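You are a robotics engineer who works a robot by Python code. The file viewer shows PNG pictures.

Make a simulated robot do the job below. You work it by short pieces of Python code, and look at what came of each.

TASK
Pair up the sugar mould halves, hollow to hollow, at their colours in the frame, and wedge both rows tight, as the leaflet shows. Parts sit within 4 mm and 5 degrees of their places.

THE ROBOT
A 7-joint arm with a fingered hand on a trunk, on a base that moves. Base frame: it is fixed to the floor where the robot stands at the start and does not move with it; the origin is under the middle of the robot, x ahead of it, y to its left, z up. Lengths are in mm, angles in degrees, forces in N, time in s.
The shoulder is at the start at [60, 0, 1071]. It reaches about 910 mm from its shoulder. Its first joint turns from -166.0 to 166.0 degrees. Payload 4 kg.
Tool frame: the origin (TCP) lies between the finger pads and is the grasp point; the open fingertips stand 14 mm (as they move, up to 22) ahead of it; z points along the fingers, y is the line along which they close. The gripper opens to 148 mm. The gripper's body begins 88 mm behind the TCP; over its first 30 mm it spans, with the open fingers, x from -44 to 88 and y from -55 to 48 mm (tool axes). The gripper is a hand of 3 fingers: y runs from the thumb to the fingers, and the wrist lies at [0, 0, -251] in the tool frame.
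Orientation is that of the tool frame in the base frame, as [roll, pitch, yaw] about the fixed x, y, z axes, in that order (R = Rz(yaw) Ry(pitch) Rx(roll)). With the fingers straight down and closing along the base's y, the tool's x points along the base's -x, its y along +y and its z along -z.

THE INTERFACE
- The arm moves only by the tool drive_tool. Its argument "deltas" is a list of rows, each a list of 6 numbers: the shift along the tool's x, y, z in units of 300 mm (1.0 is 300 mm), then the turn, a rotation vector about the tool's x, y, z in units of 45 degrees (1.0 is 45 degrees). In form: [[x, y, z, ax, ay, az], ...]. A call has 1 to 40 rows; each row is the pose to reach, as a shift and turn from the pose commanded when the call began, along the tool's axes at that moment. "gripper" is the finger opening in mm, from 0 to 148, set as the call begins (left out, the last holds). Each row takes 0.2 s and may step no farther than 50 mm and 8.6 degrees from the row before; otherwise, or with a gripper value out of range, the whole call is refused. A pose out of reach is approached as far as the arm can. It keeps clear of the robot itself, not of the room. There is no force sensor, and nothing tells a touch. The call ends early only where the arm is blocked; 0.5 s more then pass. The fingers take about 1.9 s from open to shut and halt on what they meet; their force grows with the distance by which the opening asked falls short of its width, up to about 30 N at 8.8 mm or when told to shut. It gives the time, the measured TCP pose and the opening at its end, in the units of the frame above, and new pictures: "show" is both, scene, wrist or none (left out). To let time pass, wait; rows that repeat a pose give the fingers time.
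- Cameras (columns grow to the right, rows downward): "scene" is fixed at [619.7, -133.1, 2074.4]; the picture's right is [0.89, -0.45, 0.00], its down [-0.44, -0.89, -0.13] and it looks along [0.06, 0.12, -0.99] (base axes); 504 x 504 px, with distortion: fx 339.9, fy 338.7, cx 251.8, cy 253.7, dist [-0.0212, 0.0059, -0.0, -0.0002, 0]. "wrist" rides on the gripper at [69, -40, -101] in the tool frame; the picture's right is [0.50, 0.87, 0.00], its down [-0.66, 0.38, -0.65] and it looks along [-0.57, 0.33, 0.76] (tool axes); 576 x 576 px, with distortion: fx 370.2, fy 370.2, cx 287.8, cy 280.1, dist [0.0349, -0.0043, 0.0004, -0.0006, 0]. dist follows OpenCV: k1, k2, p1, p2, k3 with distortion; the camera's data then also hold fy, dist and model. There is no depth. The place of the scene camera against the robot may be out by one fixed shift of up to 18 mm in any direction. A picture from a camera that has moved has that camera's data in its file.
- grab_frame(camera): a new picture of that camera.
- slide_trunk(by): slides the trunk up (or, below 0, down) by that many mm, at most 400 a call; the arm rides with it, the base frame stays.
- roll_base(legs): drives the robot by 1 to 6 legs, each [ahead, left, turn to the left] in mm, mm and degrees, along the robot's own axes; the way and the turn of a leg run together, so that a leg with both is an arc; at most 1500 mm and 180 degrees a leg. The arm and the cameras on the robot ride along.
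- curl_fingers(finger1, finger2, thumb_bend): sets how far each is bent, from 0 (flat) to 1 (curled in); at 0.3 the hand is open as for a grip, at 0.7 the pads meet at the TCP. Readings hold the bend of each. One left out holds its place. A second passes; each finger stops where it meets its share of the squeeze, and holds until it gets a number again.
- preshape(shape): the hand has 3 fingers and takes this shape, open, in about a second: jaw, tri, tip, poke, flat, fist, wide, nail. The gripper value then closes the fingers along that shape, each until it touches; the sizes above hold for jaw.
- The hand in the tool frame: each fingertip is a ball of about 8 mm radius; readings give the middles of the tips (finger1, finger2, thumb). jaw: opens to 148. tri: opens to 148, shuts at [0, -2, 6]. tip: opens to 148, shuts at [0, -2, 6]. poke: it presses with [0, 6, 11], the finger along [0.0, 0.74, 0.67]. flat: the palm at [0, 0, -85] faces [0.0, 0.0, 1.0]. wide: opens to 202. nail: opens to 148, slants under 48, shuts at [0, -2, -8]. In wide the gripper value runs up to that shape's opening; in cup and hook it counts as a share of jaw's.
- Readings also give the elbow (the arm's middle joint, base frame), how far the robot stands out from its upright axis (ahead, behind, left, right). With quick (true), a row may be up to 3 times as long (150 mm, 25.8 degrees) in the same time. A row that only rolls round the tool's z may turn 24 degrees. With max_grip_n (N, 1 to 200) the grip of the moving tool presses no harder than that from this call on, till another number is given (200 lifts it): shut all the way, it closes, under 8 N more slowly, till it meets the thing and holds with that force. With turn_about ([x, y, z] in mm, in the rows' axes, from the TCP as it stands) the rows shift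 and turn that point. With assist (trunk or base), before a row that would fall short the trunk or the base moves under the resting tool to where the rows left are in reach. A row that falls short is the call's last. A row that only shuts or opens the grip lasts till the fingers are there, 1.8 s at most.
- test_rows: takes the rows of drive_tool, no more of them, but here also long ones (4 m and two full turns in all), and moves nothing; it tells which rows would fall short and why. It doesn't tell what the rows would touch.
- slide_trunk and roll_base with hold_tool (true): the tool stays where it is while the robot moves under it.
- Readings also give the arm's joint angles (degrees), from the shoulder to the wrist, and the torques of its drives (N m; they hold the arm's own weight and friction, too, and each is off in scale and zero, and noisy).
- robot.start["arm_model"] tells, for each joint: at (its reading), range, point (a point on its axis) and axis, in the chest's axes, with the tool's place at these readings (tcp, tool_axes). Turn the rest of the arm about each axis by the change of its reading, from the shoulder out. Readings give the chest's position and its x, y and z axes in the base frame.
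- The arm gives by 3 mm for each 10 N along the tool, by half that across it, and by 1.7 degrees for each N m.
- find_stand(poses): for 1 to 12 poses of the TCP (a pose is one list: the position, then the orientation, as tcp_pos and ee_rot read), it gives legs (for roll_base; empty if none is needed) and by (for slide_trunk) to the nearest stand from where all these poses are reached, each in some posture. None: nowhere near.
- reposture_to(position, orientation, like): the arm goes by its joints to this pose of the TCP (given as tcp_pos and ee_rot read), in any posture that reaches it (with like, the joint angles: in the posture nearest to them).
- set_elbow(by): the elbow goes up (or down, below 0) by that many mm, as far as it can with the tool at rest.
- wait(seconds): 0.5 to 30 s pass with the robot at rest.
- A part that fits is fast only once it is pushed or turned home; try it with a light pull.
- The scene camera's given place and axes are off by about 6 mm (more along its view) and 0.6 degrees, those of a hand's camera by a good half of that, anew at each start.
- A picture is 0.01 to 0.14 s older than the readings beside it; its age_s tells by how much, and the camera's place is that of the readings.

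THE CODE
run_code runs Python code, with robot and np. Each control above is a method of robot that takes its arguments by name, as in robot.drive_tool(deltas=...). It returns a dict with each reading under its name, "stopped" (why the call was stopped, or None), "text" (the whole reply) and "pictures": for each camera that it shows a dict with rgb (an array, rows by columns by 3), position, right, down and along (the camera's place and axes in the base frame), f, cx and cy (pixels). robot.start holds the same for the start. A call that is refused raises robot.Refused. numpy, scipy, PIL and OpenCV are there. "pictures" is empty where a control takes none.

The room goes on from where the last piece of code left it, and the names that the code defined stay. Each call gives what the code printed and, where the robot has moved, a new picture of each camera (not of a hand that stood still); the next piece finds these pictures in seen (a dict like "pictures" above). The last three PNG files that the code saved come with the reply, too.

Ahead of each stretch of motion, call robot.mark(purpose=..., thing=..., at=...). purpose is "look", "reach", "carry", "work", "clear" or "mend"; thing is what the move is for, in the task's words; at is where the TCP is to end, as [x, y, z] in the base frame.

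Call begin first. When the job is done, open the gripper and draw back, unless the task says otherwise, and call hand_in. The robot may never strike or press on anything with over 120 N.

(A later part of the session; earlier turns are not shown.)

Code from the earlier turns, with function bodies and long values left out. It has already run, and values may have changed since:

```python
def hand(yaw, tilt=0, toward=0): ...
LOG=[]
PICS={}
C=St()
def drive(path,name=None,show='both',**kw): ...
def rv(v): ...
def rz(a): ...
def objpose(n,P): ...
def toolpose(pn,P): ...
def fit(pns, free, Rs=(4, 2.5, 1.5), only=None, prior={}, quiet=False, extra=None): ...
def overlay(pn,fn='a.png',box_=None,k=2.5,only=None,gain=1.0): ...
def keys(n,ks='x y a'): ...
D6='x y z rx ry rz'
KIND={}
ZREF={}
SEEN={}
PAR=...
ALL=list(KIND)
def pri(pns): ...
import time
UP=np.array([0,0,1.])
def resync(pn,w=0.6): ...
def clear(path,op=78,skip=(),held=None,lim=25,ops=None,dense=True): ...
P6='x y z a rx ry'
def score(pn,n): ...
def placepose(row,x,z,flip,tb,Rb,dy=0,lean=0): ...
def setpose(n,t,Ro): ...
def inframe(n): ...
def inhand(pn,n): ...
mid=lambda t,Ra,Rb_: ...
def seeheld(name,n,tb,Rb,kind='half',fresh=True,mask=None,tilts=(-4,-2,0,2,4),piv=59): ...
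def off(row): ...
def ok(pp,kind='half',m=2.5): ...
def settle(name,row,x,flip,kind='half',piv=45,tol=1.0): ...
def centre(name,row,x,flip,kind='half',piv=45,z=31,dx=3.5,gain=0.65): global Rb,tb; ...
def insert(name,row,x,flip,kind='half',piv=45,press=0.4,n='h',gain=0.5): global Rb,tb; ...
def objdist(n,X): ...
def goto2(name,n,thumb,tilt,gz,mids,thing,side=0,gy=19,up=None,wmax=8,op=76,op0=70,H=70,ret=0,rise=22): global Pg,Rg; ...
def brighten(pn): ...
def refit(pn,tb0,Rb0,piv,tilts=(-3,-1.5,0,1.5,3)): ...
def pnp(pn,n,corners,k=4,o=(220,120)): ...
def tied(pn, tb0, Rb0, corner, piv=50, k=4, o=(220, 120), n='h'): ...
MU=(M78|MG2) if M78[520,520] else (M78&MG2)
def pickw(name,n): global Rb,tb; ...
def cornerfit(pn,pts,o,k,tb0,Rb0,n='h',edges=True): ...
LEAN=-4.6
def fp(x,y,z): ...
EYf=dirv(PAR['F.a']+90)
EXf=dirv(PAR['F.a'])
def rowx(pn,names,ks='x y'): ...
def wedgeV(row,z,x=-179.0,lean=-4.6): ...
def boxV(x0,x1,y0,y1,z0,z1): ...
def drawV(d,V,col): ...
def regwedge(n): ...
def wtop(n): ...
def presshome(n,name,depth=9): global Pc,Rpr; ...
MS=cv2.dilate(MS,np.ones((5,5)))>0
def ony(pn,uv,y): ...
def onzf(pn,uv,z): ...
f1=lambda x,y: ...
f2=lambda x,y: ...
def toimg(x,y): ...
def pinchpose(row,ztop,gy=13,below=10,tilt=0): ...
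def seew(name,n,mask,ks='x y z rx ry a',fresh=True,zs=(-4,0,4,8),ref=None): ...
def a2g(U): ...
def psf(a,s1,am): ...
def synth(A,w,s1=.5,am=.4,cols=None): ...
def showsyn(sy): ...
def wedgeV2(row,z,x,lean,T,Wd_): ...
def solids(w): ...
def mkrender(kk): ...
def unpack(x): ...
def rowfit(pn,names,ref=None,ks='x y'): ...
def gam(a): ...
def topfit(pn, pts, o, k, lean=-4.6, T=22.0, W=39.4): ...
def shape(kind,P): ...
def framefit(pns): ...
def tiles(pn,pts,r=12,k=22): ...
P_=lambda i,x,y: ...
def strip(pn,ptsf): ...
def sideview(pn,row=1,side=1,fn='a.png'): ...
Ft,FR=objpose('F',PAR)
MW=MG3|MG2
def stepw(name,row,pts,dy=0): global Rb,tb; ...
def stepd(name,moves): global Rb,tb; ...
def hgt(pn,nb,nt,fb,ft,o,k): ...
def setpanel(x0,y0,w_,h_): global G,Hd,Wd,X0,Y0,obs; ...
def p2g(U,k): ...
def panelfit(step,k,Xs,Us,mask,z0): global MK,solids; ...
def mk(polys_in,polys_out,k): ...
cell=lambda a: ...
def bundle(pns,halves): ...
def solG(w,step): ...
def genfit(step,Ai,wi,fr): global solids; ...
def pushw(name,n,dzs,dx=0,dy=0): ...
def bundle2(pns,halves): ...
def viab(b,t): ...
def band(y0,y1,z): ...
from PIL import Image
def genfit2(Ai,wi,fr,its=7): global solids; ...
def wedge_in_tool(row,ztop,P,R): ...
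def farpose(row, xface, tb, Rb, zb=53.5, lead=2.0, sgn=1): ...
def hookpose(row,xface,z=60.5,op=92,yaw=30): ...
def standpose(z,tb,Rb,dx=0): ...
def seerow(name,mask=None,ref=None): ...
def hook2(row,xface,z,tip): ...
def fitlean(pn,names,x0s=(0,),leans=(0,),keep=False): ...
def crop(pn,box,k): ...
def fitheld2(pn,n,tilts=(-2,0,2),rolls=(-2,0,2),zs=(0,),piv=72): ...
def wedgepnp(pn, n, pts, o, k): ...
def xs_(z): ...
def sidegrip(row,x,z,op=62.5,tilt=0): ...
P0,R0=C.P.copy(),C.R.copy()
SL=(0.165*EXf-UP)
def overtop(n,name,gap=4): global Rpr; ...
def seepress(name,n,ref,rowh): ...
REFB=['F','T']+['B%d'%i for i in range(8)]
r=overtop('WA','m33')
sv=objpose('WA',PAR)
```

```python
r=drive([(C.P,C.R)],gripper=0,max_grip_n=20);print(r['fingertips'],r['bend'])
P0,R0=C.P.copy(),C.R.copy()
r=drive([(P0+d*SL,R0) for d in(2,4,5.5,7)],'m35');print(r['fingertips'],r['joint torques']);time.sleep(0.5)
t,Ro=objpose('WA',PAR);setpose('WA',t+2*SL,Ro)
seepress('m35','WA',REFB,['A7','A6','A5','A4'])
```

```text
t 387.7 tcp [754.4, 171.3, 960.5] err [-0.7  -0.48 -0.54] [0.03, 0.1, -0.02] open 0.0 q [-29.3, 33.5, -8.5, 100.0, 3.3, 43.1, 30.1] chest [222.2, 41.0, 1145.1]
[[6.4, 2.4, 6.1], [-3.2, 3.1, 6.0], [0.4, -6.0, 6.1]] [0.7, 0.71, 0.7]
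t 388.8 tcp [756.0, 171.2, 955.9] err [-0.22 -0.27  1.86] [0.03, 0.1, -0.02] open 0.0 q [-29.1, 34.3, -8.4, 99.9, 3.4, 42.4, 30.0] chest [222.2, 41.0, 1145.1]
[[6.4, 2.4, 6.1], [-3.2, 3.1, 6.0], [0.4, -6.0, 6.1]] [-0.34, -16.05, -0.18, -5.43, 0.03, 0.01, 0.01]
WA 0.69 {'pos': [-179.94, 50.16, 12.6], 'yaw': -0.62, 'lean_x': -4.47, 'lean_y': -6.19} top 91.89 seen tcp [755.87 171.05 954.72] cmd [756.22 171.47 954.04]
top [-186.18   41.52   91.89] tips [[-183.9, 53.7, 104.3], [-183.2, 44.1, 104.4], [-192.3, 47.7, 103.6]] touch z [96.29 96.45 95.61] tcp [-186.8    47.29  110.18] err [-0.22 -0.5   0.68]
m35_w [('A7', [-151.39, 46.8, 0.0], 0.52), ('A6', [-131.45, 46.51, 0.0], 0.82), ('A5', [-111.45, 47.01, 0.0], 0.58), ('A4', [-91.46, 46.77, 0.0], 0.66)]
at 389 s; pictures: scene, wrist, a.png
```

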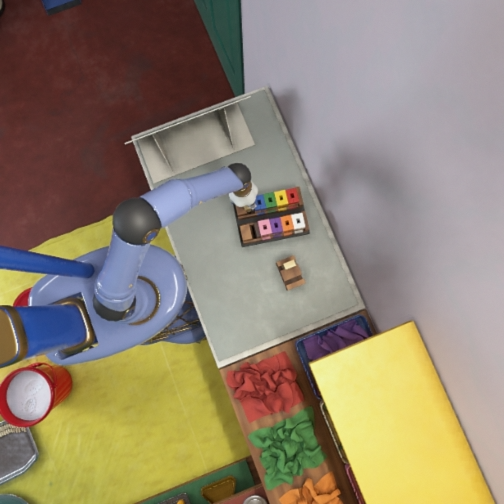

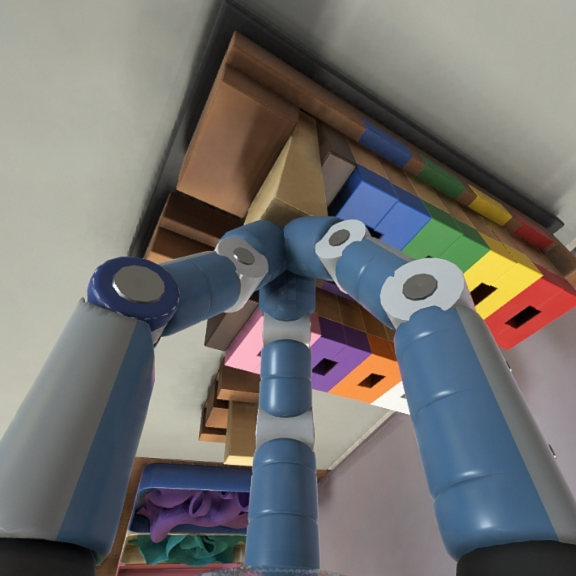

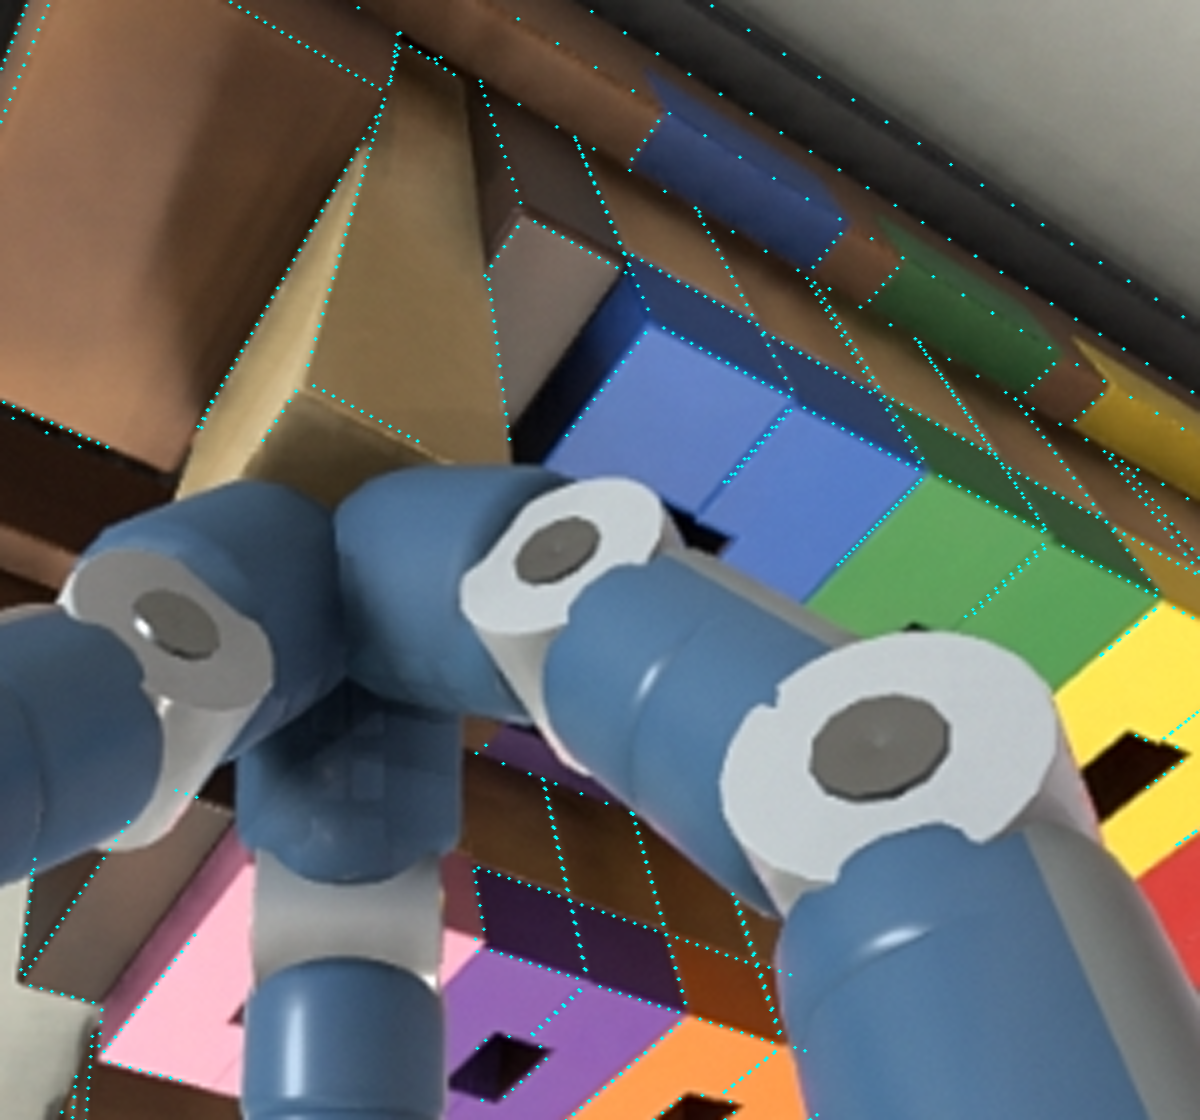

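```python
def fitz(pn,n,ztop):
    t,Ro=objpose(n,PAR);top=t+Ro@[0,0,80];c=np.array(PICS[pn]['position']);ray=(top-c)/(top-c)[2];setpose(n,t+ray*(Ft[2]+ztop-top[2]),Ro)
    z0=PAR[n+'.z'];fit([pn],keys(n,P6),Rs=(4,2.5,1.5,1.5),only=[n],quiet=True,prior={n+'.z':(z0,0.02)})
    print('z fixed: score %.2f'%score(pn,n),inframe(n),'top',FR.T@(wtop(n)-Ft))
fitz('m35_w','WA',95.5)
P0,R0=C.P.copy(),C.R.copy()
r=drive([(P0+d*SL+y*EYf,R0) for d,y in((1.0,0),(1.6,1.2),(2.1,2.8),(2.6,4.4))],'m36');print(r['fingertips'],r['joint torques']);time.sleep(0.5)
setpose('WA',Ft+FR@[xs_(13),48.8,13],FR@rv([1.5,LEAN,0])@rz(180))
seepress('m36','WA',REFB,['A7','A6','A5','A4'])
T_,R_=toolpose('m36_w',PAR);fitz('m36_w','WA',(FR.T@(T_-Ft))[2]-14.2);overlay('m36_w',k=4,box_=(200,100,500,380))
```

```text
z fixed: score 0.76 {'pos': [-181.39, 51.04, 16.21], 'yaw': -1.7, 'lean_x': -4.34, 'lean_y': -6.29} top [-187.45   42.25   95.5 ]
t 389.8 tcp [757.9, 173.4, 952.5] err [ 0.09 -2.2   1.06] [0.03, 0.1, -0.02] open 0.0 q [-29.3, 34.8, -8.3, 99.4, 3.4, 42.3, 30.2] chest [222.2, 41.1, 1145.1]
[[6.4, 2.4, 6.1], [-3.2, 3.1, 6.0], [0.4, -6.0, 6.1]] [-0.09, -15.9, -0.24, -5.47, 0.03, 0.03, -0.02]
WA 0.57 {'pos': [-178.86, 49.86, 7.34], 'yaw': -0.2, 'lean_x': -4.2, 'lean_y': -6.25} top 86.65 seen tcp [757.61 173.32 952.71] cmd [757.81 175.6  951.44]
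top [-184.72   41.14   86.65] tips [[-182.9, 56.4, 102.3], [-182.2, 46.8, 102.4], [-191.2, 50.3, 101.6]] touch z [94.27 94.43 93.6 ] tcp [-185.73   49.95  108.16] err [ 0.42 -2.24  1.27]
m36_w [('A7', [-151.0, 46.86, 0.0], 0.54), ('A6', [-131.92, 46.64, 0.0], 0.62), ('A5', [-111.97, 47.01, 0.0], 0.56), ('A4', [-90.94, 46.82, 0.0], 0.53)]
z fixed: score 0.65 {'pos': [-181.84, 51.62, 14.66], 'yaw': -3.49, 'lean_x': -4.35, 'lean_y': -6.09} top [-187.92   43.11   93.97]
at 390 s; pictures: scene, wrist, a.png
```

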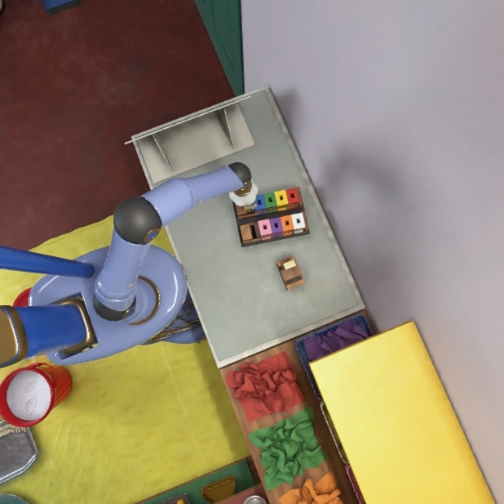

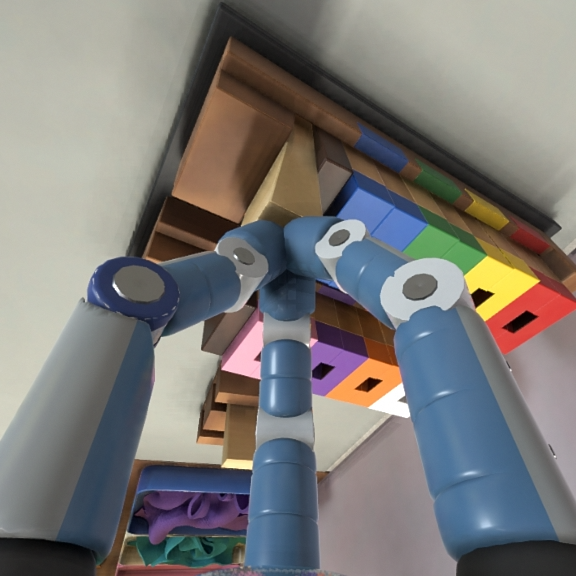

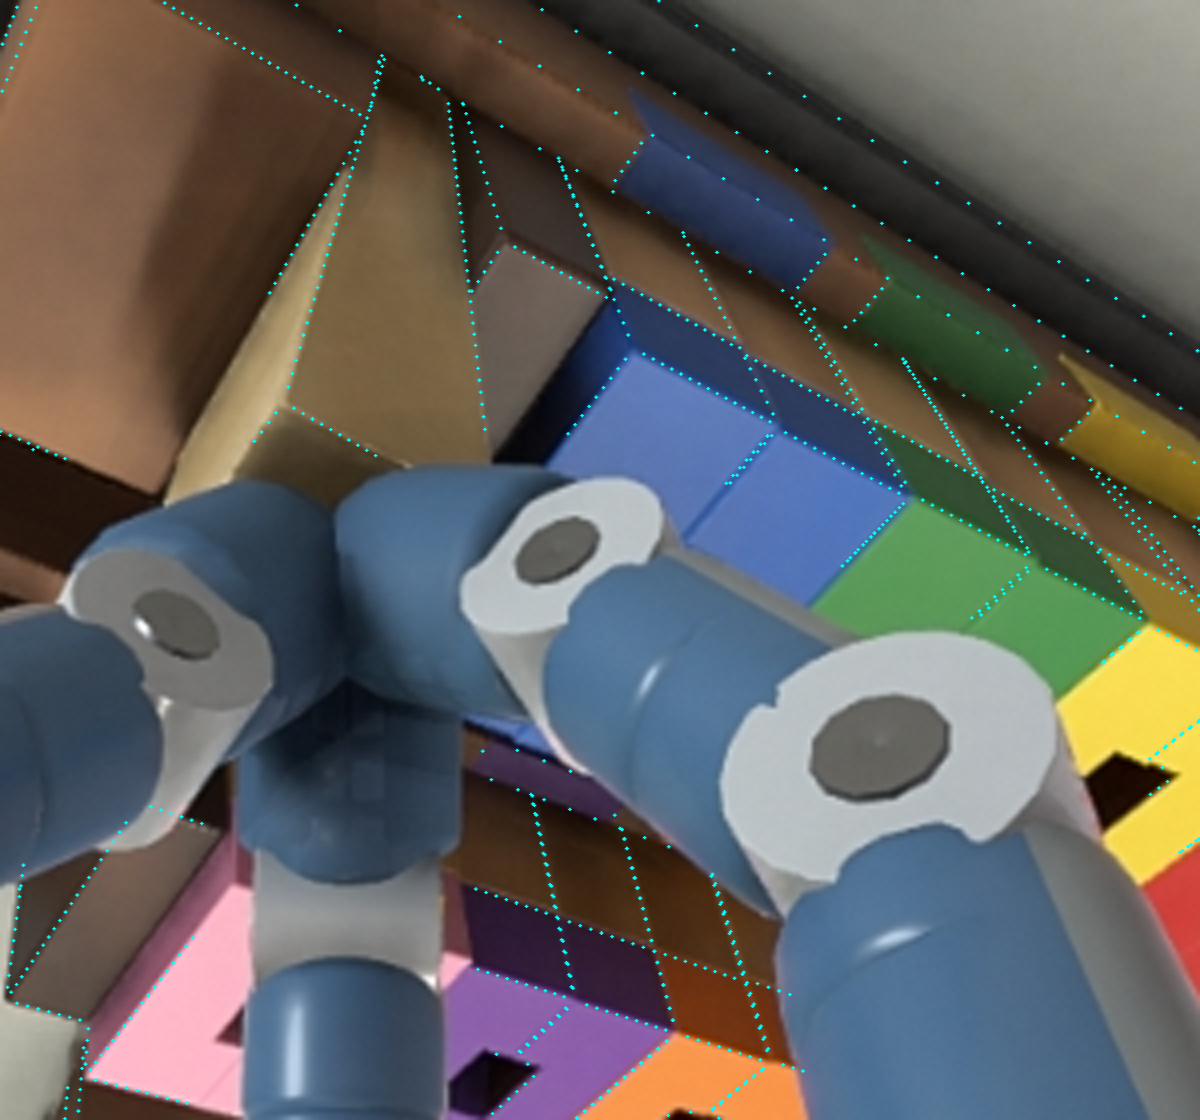

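```python
def yawfit(pns,names,ref,keep=False):
    sv=dict(PAR);zr=dict(ZREF)
    for pn in pns:
        pr={k:(0,v[1]*1.5) for k,v in pri([pn]).items()};SEEN[pn]=list(ALL)
        fit([pn],keys(pn,D6),Rs=(2,1.5,1.5),prior=pr,only=ref,quiet=True)
    for n in names:
        t,Ro=objpose(n,PAR);t=t.copy();t[2]=Ft[2];a=inframe(n)['yaw'];flip=(FR.T@Ro)[0,0]<0
        setpose(n,t,FR@rz(a+180*flip))
        try:
            fit(pns,keys(n,'x y a'),Rs=(3,2,1.5,1.5),only=[n],quiet=True);d=inframe(n);print(n,d['pos'][:2],d['yaw'],end=' | ')
        except Exception as e: print(n,'-',end=' | ')
    print()
    if not keep: PAR.update(sv);ZREF.clear();ZREF.update(zr)
AN=['SA']+['A%d'%i for i in range(7,-1,-1)];BN=['SB']+['B%d'%i for i in range(7,-1,-1)]
for pns in(['m29_w'],['m32_w'],['m34_w'],['m35_w'],['m36_w']):
    print(pns);yawfit(pns,AN,REFB)
print('B');yawfit(['m36_w'],BN,['F','T']);yawfit(['m27_w'],BN,['F','T'])
overlay('m36_w',k=3,box_=(150,80,576,380))
```

```text
['m29_w']
SA [-168.59, 47.28] 2.06 | A7 [-151.13, 46.65] 0.87 | A6 [-132.29, 46.42] 0.97 | A5 [-112.65, 46.74] 1.73 | A4 [-91.49, 46.46] 1.63 | A3 [-71.71, 46.27] 1.45 | A2 [-52.84, 47.25] 2.32 | A1 - | A0 - | 
['m32_w']
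SA [-168.51, 46.99] 0.27 | A7 [-151.42, 46.72] -0.44 | A6 [-131.32, 46.37] 1.58 | A5 [-111.33, 46.73] 1.13 | A4 [-91.49, 46.44] 1.61 | A3 [-71.51, 46.24] 1.4 | A2 - | A1 - | A0 - | 
['m34_w']
SA [-167.88, 47.31] 1.98 | A7 [-151.14, 46.75] 1.24 | A6 [-131.01, 46.43] 1.22 | A5 [-110.87, 46.98] 2.05 | A4 [-90.85, 46.63] 2.16 | A3 [-71.3, 46.73] 1.51 | A2 [-50.98, 47.73] 1.43 | A1 [-30.92, 46.39] 1.92 | A0 [-11.3, 46.53] 1.61 | 
['m35_w']
SA [-167.76, 47.36] 2.16 | A7 [-150.97, 46.8] 1.21 | A6 [-131.09, 46.51] 0.82 | A5 [-110.74, 47.0] 2.1 | A4 [-90.83, 46.67] 1.86 | A3 [-71.17, 46.8] 1.44 | A2 [-50.91, 47.77] 1.23 | A1 [-30.82, 46.45] 1.67 | A0 [-11.2, 46.58] 1.53 | 
['m36_w']
SA [-167.35, 47.39] 1.8 | A7 [-150.28, 46.85] 1.6 | A6 [-131.21, 46.6] 1.79 | A5 [-111.42, 47.09] 1.22 | A4 [-90.47, 46.73] 1.7 | A3 [-70.98, 46.86] 0.77 | A2 [-50.62, 47.8] 1.25 | A1 [-30.57, 46.47] 1.44 | A0 [-11.0, 46.58] 1.38 | 
B
SB [-166.98, -46.76] -0.77 | B7 [-150.25, -46.3] 0.37 | B6 - | B5 [-109.52, -47.14] -0.24 | B4 [-90.06, -47.42] 0.33 | B3 [-70.11, -47.59] 0.4 | B2 [-50.18, -47.06] 1.55 | B1 [-30.04, -47.85] 0.18 | B0 [-9.68, -47.96] 0.35 | 
SB [-168.31, -44.86] -0.02 | B7 [-150.16, -45.99] 0.57 | B6 [-130.12, -46.11] 0.61 | B5 [-110.14, -47.07] 0.48 | B4 [-90.33, -47.28] 0.9 | B3 [-70.22, -47.46] 0.41 | B2 - | B1 - | B0 - |
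at 390 s; pictures: a.png
```

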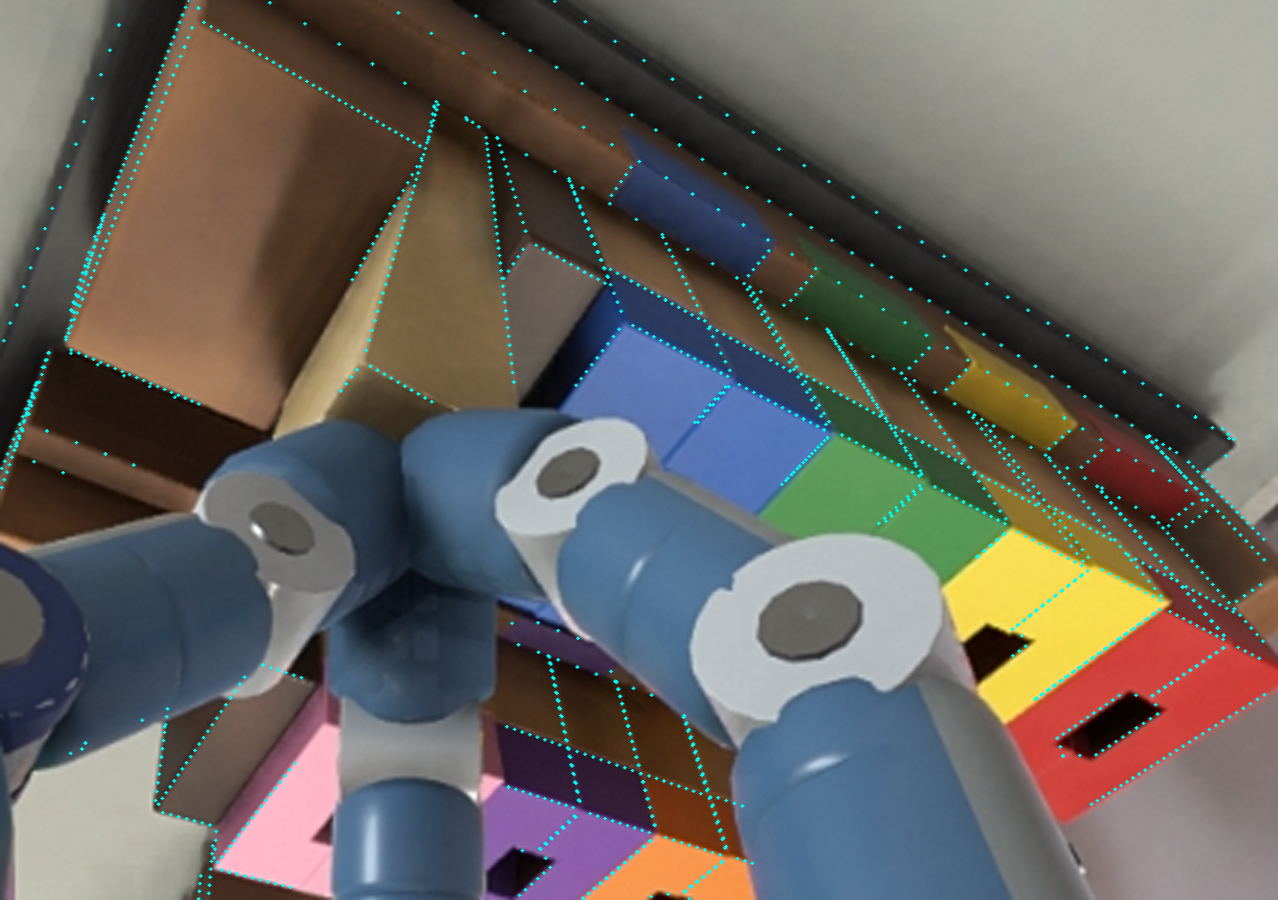

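```python
yawfit(['m36_w'],AN,REFB,keep=True)
setpose('WA',Ft+FR@[-180.6,51,13.5],FR@rv([6,LEAN,0])@rz(180));print(inframe('WA'),FR.T@(wtop('WA')-Ft))
P0,R0=C.P.copy(),C.R.copy()
t,Ro=objpose('WA',PAR)
Rg=FR@rv([5,0,0])@FR.T@hand(PAR['F.a']+90);Pg=t+Ro@[0,0,67]-Rg@[0,13.3,6]
robot.mark(purpose='mend',thing='wedge (leaning in the red row)',at=Pg.round().tolist())
r=drive([(P0-3*SL,R0),(P0-8*SL,R0)])
P1=C.P.copy();Pu=Pg+36*(-Rg[:,2])
pp=[(P1+(Pu-P1)*f,mid(f,R0,Rg)) for f in(.3,.65,1)]+[(Pg-d*Rg[:,2],Rg) for d in(33,24,13,5,0)]
print(Pu-P1,clear(pp[3:],68,lim=12,dense=False))
r=drive(pp,'m37',gripper=70);print(r['fingertips']);time.sleep(0.4)
seew('m37','WA',MU,zs=(-4,-2,0,2),ref=REFB);print('top',FR.T@(wtop('WA')-Ft));resync('m37_w',0.6)
t_,R_=inhand('m37_w','WA');print('grip',t_+R_@[0,0,67])
overlay('m37_w',k=4,box_=(200,100,500,380))
```

```text
SA [-167.35, 47.39] 1.8 | A7 [-150.28, 46.85] 1.6 | A6 [-131.21, 46.6] 1.79 | A5 [-111.42, 47.09] 1.22 | A4 [-90.47, 46.73] 1.7 | A3 [-70.98, 46.86] 0.77 | A2 [-50.62, 47.8] 1.25 | A1 [-30.57, 46.47] 1.44 | A0 [-11.0, 46.58] 1.38 | 
{'pos': [-180.6, 51.0, 13.5], 'yaw': -0.24, 'lean_x': -4.59, 'lean_y': -5.98} [-187.     42.65   92.8 ]
t 390.6 tcp [757.4, 175.4, 959.9] err [ 0.86 -0.55  0.46] [0.03, 0.1, -0.02] open 0.0 q [-29.6, 34.1, -8.4, 99.2, 3.3, 43.3, 30.5] chest [222.3, 41.1, 1145.1]
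[-14.54  -8.25   6.86] {'WA': (7.3, 'f2', 2)}
t 392.6 tcp [744.3, 170.3, 930.0] err [ 1.46 -0.42 -0.44] [-0.04, 0.22, -0.31] open 69.9 q [-22.3, 36.1, -3.5, 101.7, 10.0, 40.3, 22.2] chest [222.3, 41.0, 1145.1]
[[37.0, 20.8, 6.0], [-36.7, 21.8, 5.7], [-0.2, -43.4, 6.3]]
WA 0.67 {'pos': [-180.57, 51.05, 13.79], 'yaw': -0.42, 'lean_x': -4.35, 'lean_y': -5.66} top 93.17 seen tcp [744.63 170.36 929.9 ] cmd [742.84 170.72 930.44]
top [-186.65   43.14   93.17]
cmd error [ 1.79 -0.36 -0.54] [-0.07, 0.13, -0.19]
grip [ 0.42 11.79  5.12]
at 393 s; pictures: scene, wrist, a.png
```

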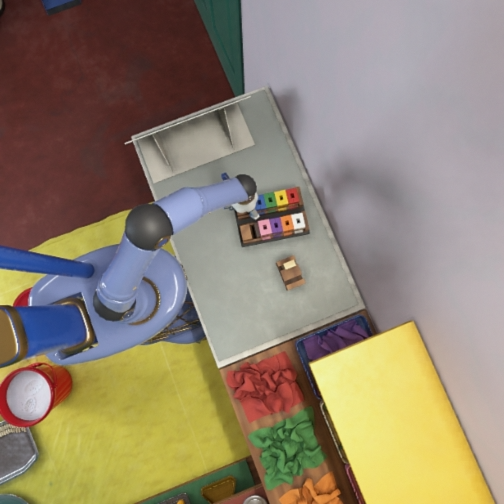

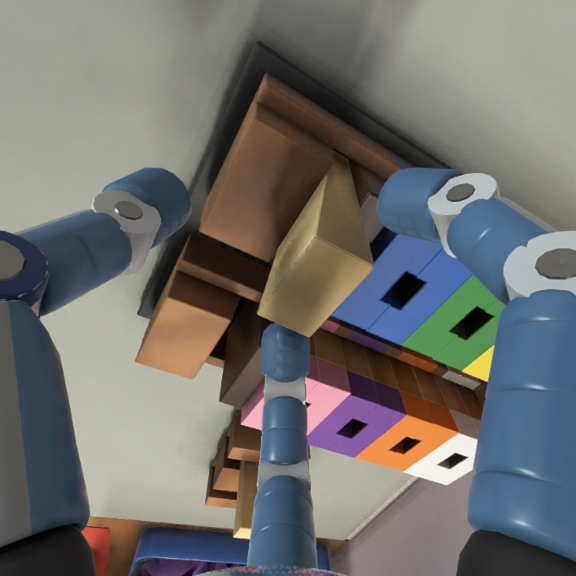

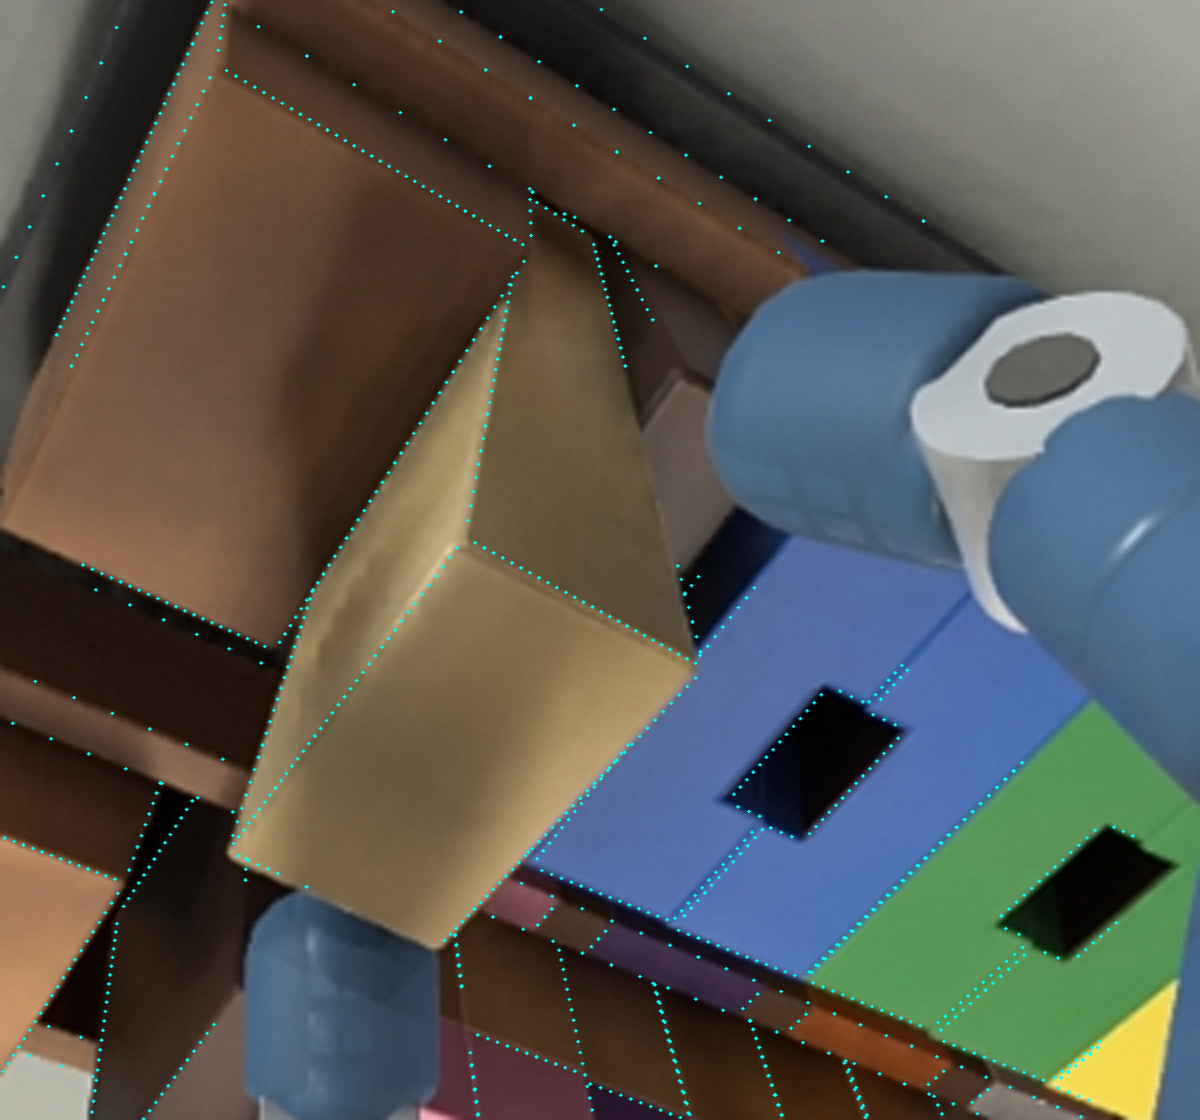

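```python
r=drive([(C.P-1.8*EXf,C.R),(C.P-3.4*EXf+0.3*EYf,C.R)],gripper=52);print(r['fingertips'])
r=drive([(C.P+0.8*EXf,C.R),(C.P+1.6*EXf,C.R),(C.P+1.6*EXf,C.R)],gripper=41,max_grip_n=12);print(r['fingertips'],r['bend'],r['joint torques']);time.sleep(0.6)
seew('m38','WA',MW,zs=(-2,0,2),ref=REFB);print('top',FR.T@(wtop('WA')-Ft))
tb,Rb=inhand('m38_w','WA');print('grip',tb+Rb@[0,0,67])
T_,R_=toolpose('m38_w',PAR);print('err',FR.T@(T_-C.P))
yawfit(['m37_w'],AN[:6],REFB);yawfit(['m38_w'],AN[:6],REFB)
overlay('m38_w',k=4,box_=(200,100,500,380))
```

```text
t 393.5 tcp [741.9, 172.4, 928.6] err [ 1.18  0.69 -1.51] [0.07, 0.02, -0.2] open 53.7 q [-22.6, 35.8, -3.5, 102.5, 10.0, 39.8, 22.5] chest [222.2, 41.0, 1145.1]
[[30.4, 17.4, 6.7], [-28.7, 16.6, 4.4], [0.3, -34.7, 4.6]]
t 395.0 tcp [741.5, 171.3, 929.5] err [-0.76  0.02 -0.61] [-0.03, 0.04, -0.2] open 40.9 q [-22.4, 35.8, -3.5, 102.4, 10.0, 39.9, 22.3] chest [222.1, 41.0, 1145.1]
[[26.7, 16.4, 6.9], [-26.7, 15.6, 7.4], [0.3, -27.8, 5.8]] [0.57, 0.57, 0.59] [-0.25, -15.92, 0.03, -5.58, 0.07, -0.06, 0.02]
WA 0.68 {'pos': [-180.34, 49.45, 12.35], 'yaw': -0.02, 'lean_x': -3.83, 'lean_y': -5.1} top 91.85 seen tcp [741.64 171.04 929.87] cmd [742.26 171.28 930.11]
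top [-185.69   42.33   91.85]
grip [-0.48 15.69  6.35]
err [-0.54 -0.39 -0.25]
SA [-168.46, 49.57] 2.54 | A7 [-150.87, 46.66] 1.19 | A6 [-130.82, 46.45] 1.0 | A5 [-110.92, 46.84] 0.93 | A4 [-91.06, 46.46] 1.18 | A3 [-71.22, 46.44] 1.36 | 
SA [-167.13, 47.82] 1.64 | A7 [-150.18, 46.65] 1.32 | A6 [-130.38, 46.51] 1.59 | A5 [-110.26, 46.84] 1.06 | A4 [-90.12, 46.53] 0.87 | A3 - |
at 395 s; pictures: scene, wrist, a.png
```

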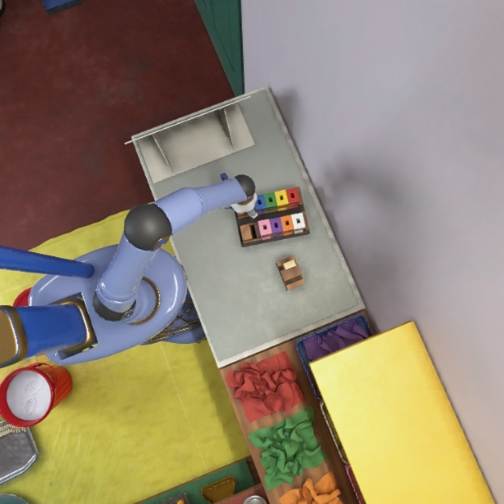

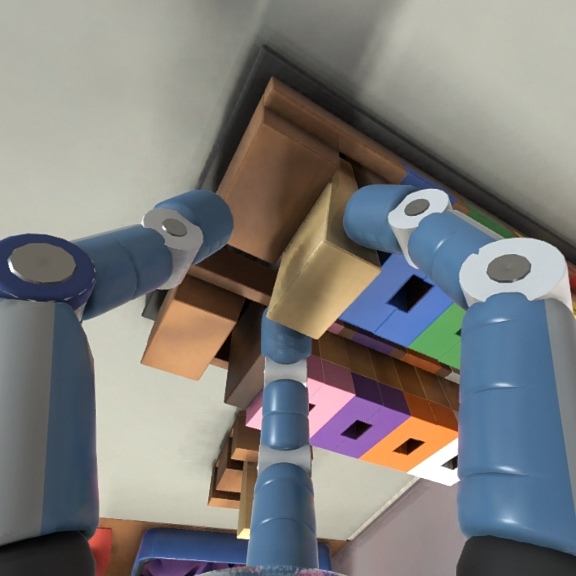

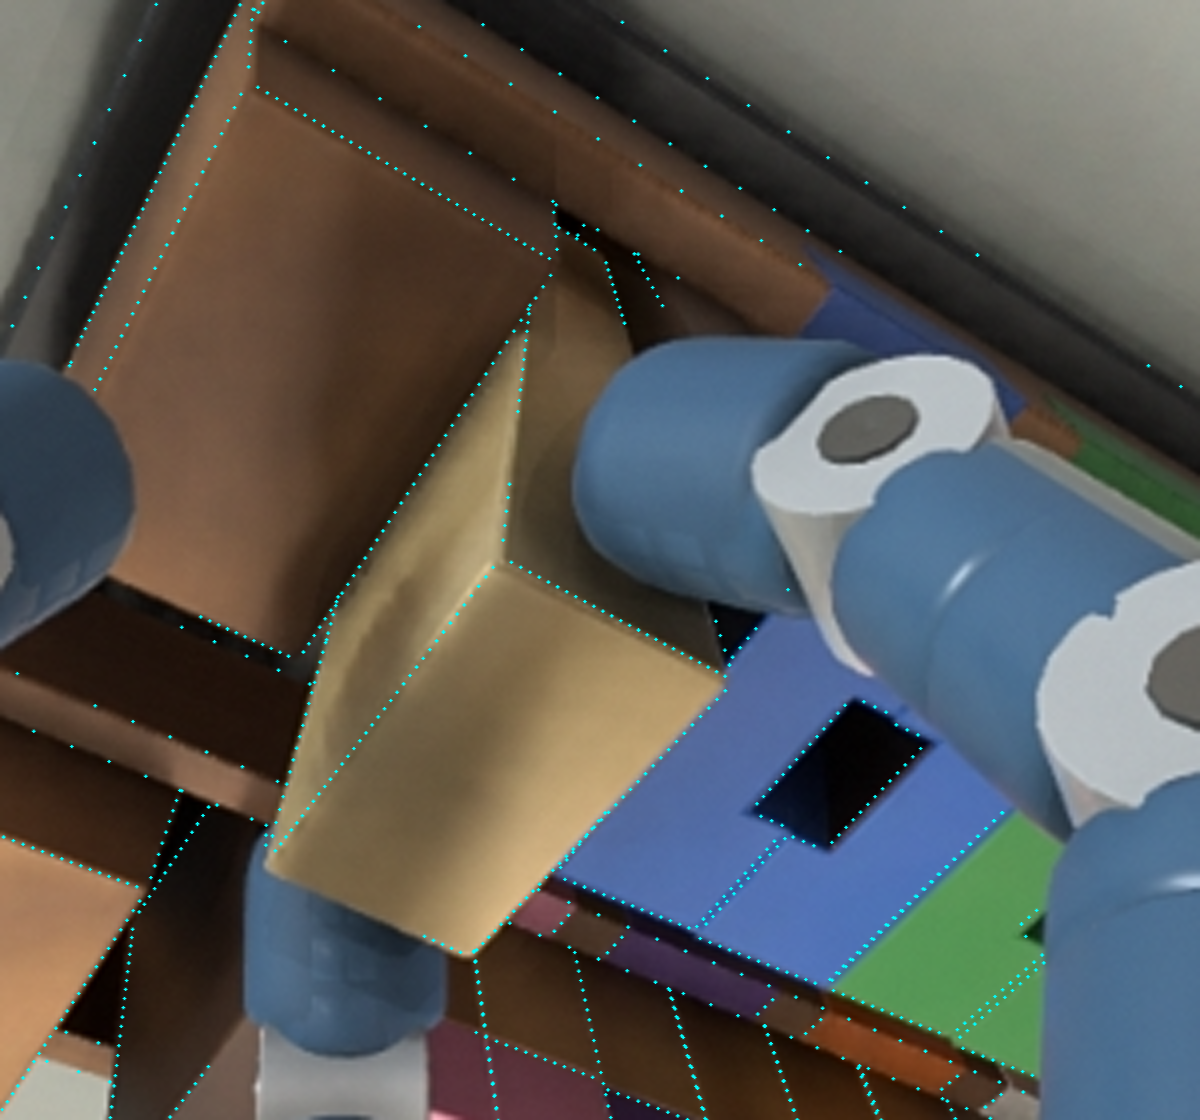

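```python
resync('m38_w',0.5);ALL.remove('WA');KIND['h']='wedge'
P0,R0=C.P.copy(),C.R.copy()
Ps,Rs_=placepose(1,xs_(16),16,True,tb,Rb,lean=LEAN);print(FR.T@(Ps-P0))
pp=[(P0+2*UP-0.8*EXf,R0)]+[(P0+(Ps-P0)*f+(1-f)*(2*UP-0.8*EXf),mid(f,R0,Rs_)) for f in(.35,.7,1)]
r=drive(pp,'m39');print(r['fingertips'],r['joint torques']);time.sleep(0.5)
tb,Rb=seeheld('m39','h',tb,Rb,kind='wedge',mask=MW,piv=67,tilts=(-1,0,1));print('top',FR.T@(wtop('h')-Ft))
T_,R_=toolpose('m39_w',PAR);print('err',FR.T@(T_-C.P))
yawfit(['m39_w'],AN[:6],REFB)
overlay('m39_w',k=4,box_=(200,100,500,380))
```

```text
cmd error [-0.62 -0.24 -0.25] [-0.02, 0.0, -0.06]
[-1.73  3.95  3.49]
t 396.3 tcp [741.5, 175.9, 935.5] err [0.16 0.47 2.02] [-0.17, -0.14, 0.28] open 42.1 q [-28.5, 36.5, -7.4, 100.0, 5.3, 43.3, 29.2] chest [222.3, 41.2, 1145.1]
[[26.0, 14.5, 5.7], [-25.9, 14.0, 5.7], [0.3, -27.8, 5.8]] [-0.43, -16.14, -0.41, -5.32, -0.01, 0.13, 0.02]
m39_w 1382 med 0.24 | 
score 0.69 (0.69) moved 1.8 mm 1.8 deg in tool: bottom [ 0.18 20.81 71.9 ] grip [-0.73 14.26  5.23]
{'x': 0.06, 'y': -0.19, 'z': -0.97, 'rx': -0.11, 'ry': -0.04, 'rz': -0.11} {'pos': [-179.82, 47.5, 18.45], 'yaw': 0.01, 'lean_x': -6.56, 'lean_y': -0.34}
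top [-188.98   47.02   97.92]
err [0.13 0.33 1.05]
SA [-167.22, 47.49] 1.49 | A7 [-150.14, 46.61] 1.73 | A6 [-130.19, 46.48] 1.26 | A5 [-110.21, 46.81] 0.91 | A4 [-90.38, 46.61] 1.9 | A3 [-70.61, 46.24] 1.21 |
at 396 s; pictures: scene, wrist, a.png
```

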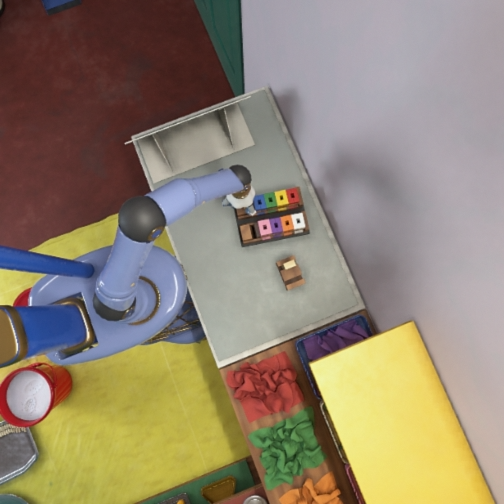

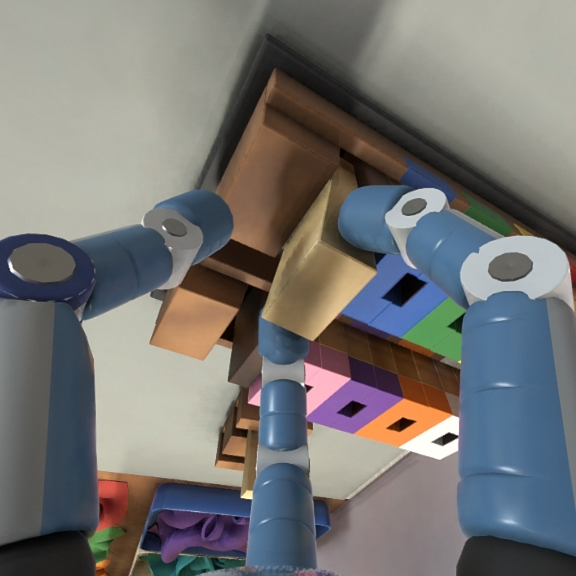

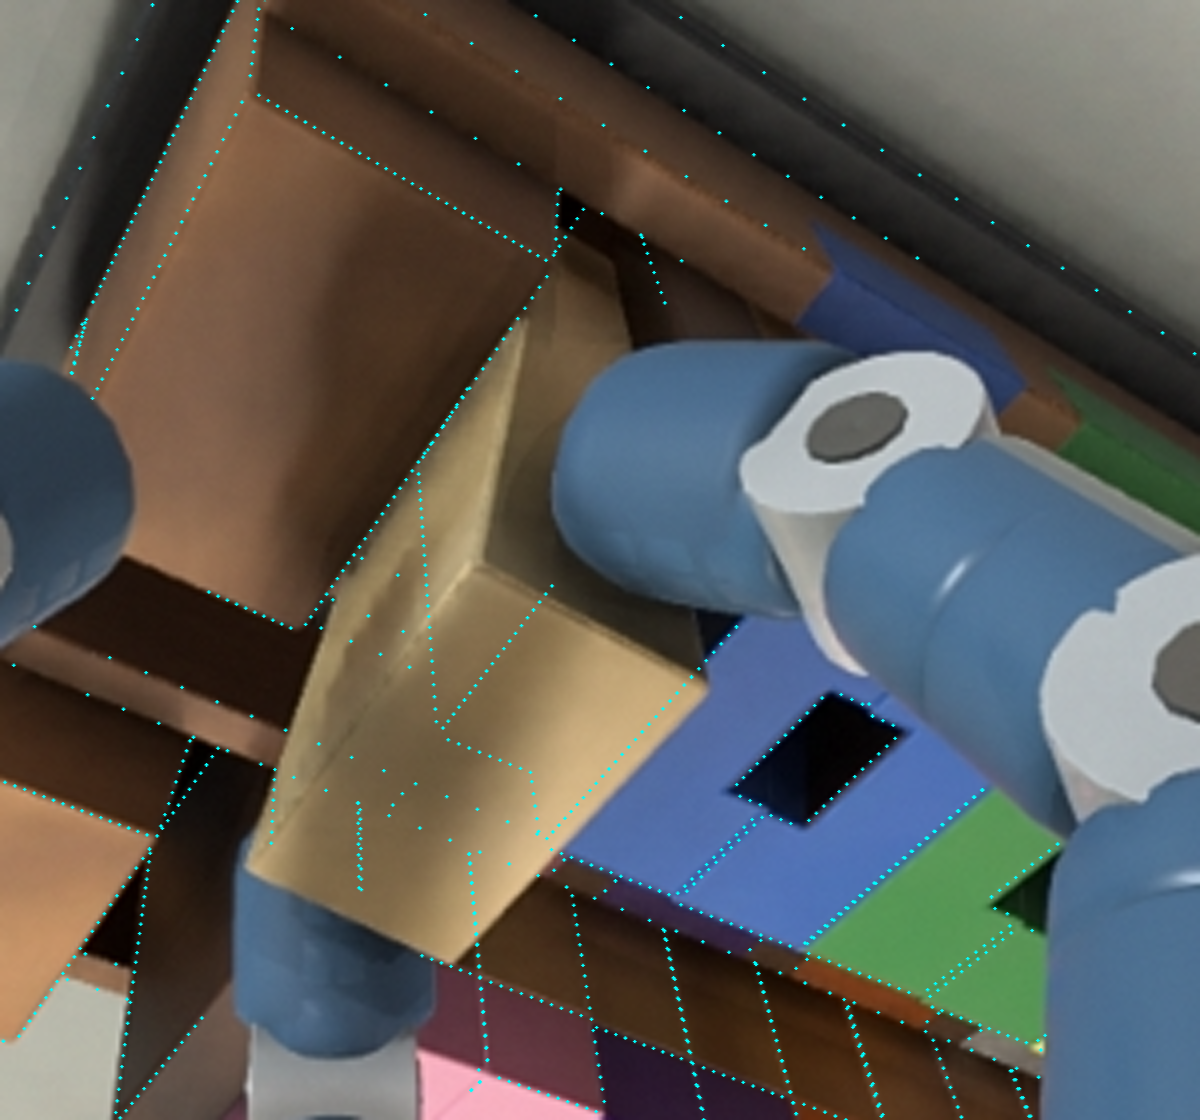

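```python
def stepW(name,moves,ref,names):
    global tb,Rb
    P0,R0=C.P.copy(),C.R.copy()
    r=drive([(P0+dx*EXf+dy*EYf+dz*UP,R0) for dx,dy,dz in moves],name);print(r['fingertips'],r['joint torques']);time.sleep(0.5)
    tb,Rb=seeheld(name,'h',tb,Rb,kind='wedge',mask=MW,piv=67,tilts=(-1,0,1));print('top',FR.T@(wtop('h')-Ft))
    T_,R_=toolpose(name+'_w',PAR);print('err',FR.T@(T_-C.P))
    overlay(name+'_w',k=4,box_=(200,100,500,380))
    if 'h' not in ALL: ALL.append('h')
    yawfit([name+'_w'],names,ref);ALL.remove('h')
stepW('m40',[(0.7,0,-2),(1.4,0,-4),(2.0,0,-5.8)],REFB,AN[:6])
```

```text
t 397.4 tcp [743.5, 176.1, 928.7] err [0.23 1.21 1.02] [-0.17, -0.14, 0.28] open 41.8 q [-28.4, 37.3, -7.3, 99.9, 5.4, 42.6, 29.1] chest [222.3, 41.0, 1145.1]
[[25.4, 15.2, 6.0], [-25.6, 14.8, 6.1], [0.3, -27.8, 5.8]] [-0.26, -15.1, 0.18, -4.61, 0.13, 0.47, -0.04]
m40_w 1378 med 0.25 | 
score 0.68 (0.68) moved 0.6 mm 1.8 deg in tool: bottom [ 1.35 19.8  71.71] grip [-0.73 14.83  4.92]
{'x': -0.89, 'y': -0.32, 'z': -0.27, 'rx': -0.08, 'ry': -0.1, 'rz': -0.12} {'pos': [-179.77, 49.08, 12.54], 'yaw': -0.69, 'lean_x': -5.27, 'lean_y': -1.4}
top [-187.13   47.12   92.17]
err [-0.87  0.68  0.75]
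SA [-167.32, 47.87] 1.62 | A7 [-149.94, 46.65] 1.73 | A6 [-130.04, 46.48] 0.86 | A5 [-110.1, 46.83] 0.69 | A4 [-88.14, 46.54] 0.68 | A3 - |
at 397 s; pictures: scene, wrist, a.png
```

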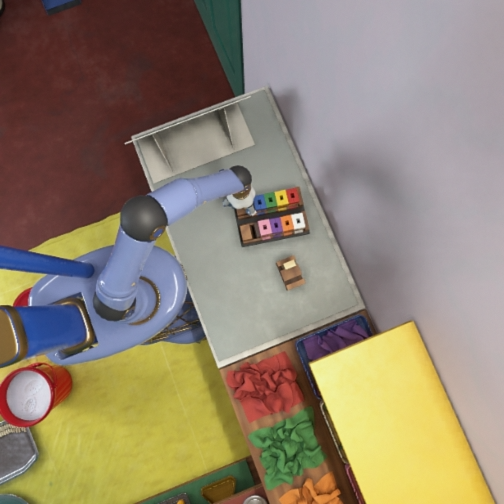

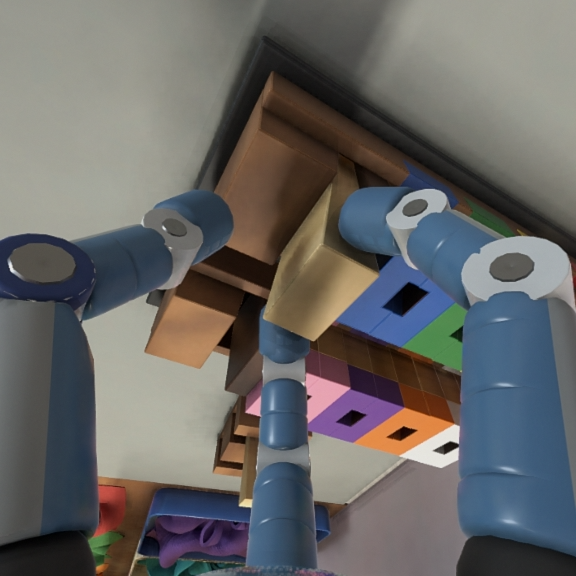

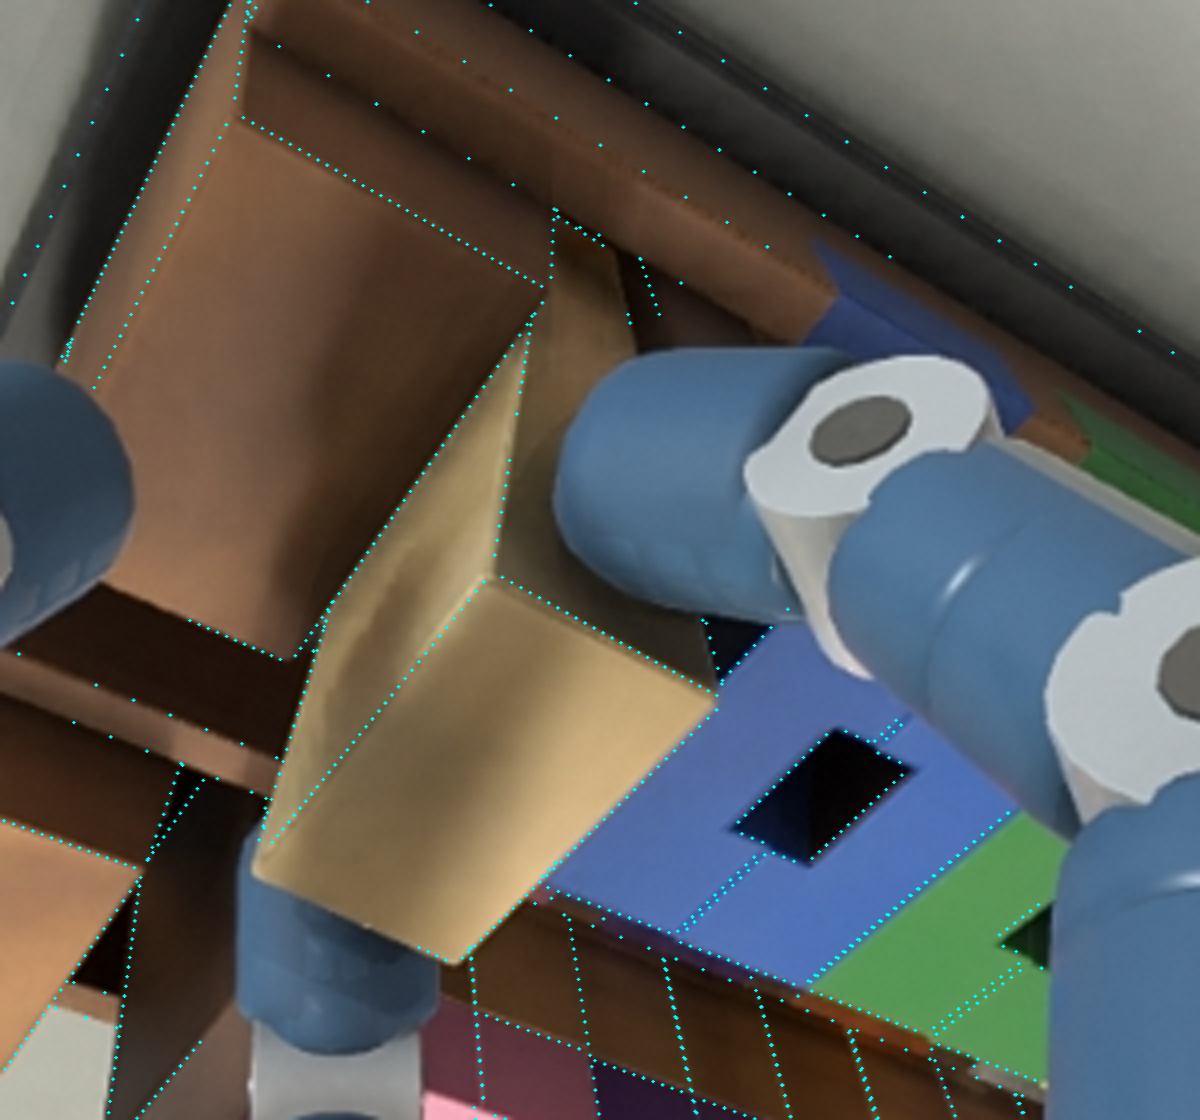

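```python
stepW('m41',[(0.55,0.3,-0.7),(1.0,0.6,-1.6)],REFB,AN[:6])
```

```text
t 398.3 tcp [744.6, 175.6, 925.4] err [ 0.21  0.4  -0.68] [-0.17, -0.14, 0.28] open 40.9 q [-28.3, 37.7, -7.2, 99.6, 5.5, 42.4, 29.0] chest [222.3, 41.0, 1145.1]
[[26.3, 13.9, 5.8], [-25.1, 14.2, 5.7], [0.3, -27.8, 5.8]] [-0.18, -15.78, 0.11, -5.03, 0.1, 0.33, -0.05]
m41_w 1401 med 0.25 | 
score 0.70 (0.70) moved 1.1 mm 1.4 deg in tool: bottom [-0.61 19.34 72.76] grip [-1.2  14.87  5.91]
{'x': -0.71, 'y': -0.08, 'z': 0.51, 'rx': -0.09, 'ry': -0.05, 'rz': -0.09} {'pos': [-178.98, 47.19, 8.96], 'yaw': -0.97, 'lean_x': -4.79, 'lean_y': -0.11}
top [-185.67   47.04   88.67]
err [-0.57  0.17 -0.17]
SA [-166.38, 48.02] 1.44 | A7 [-150.16, 46.77] -0.42 | A6 [-130.05, 46.49] 0.87 | A5 [-110.13, 46.85] 0.79 | A4 [-89.14, 46.52] 1.19 | A3 - |
at 398 s; pictures: scene, wrist, a.png
```

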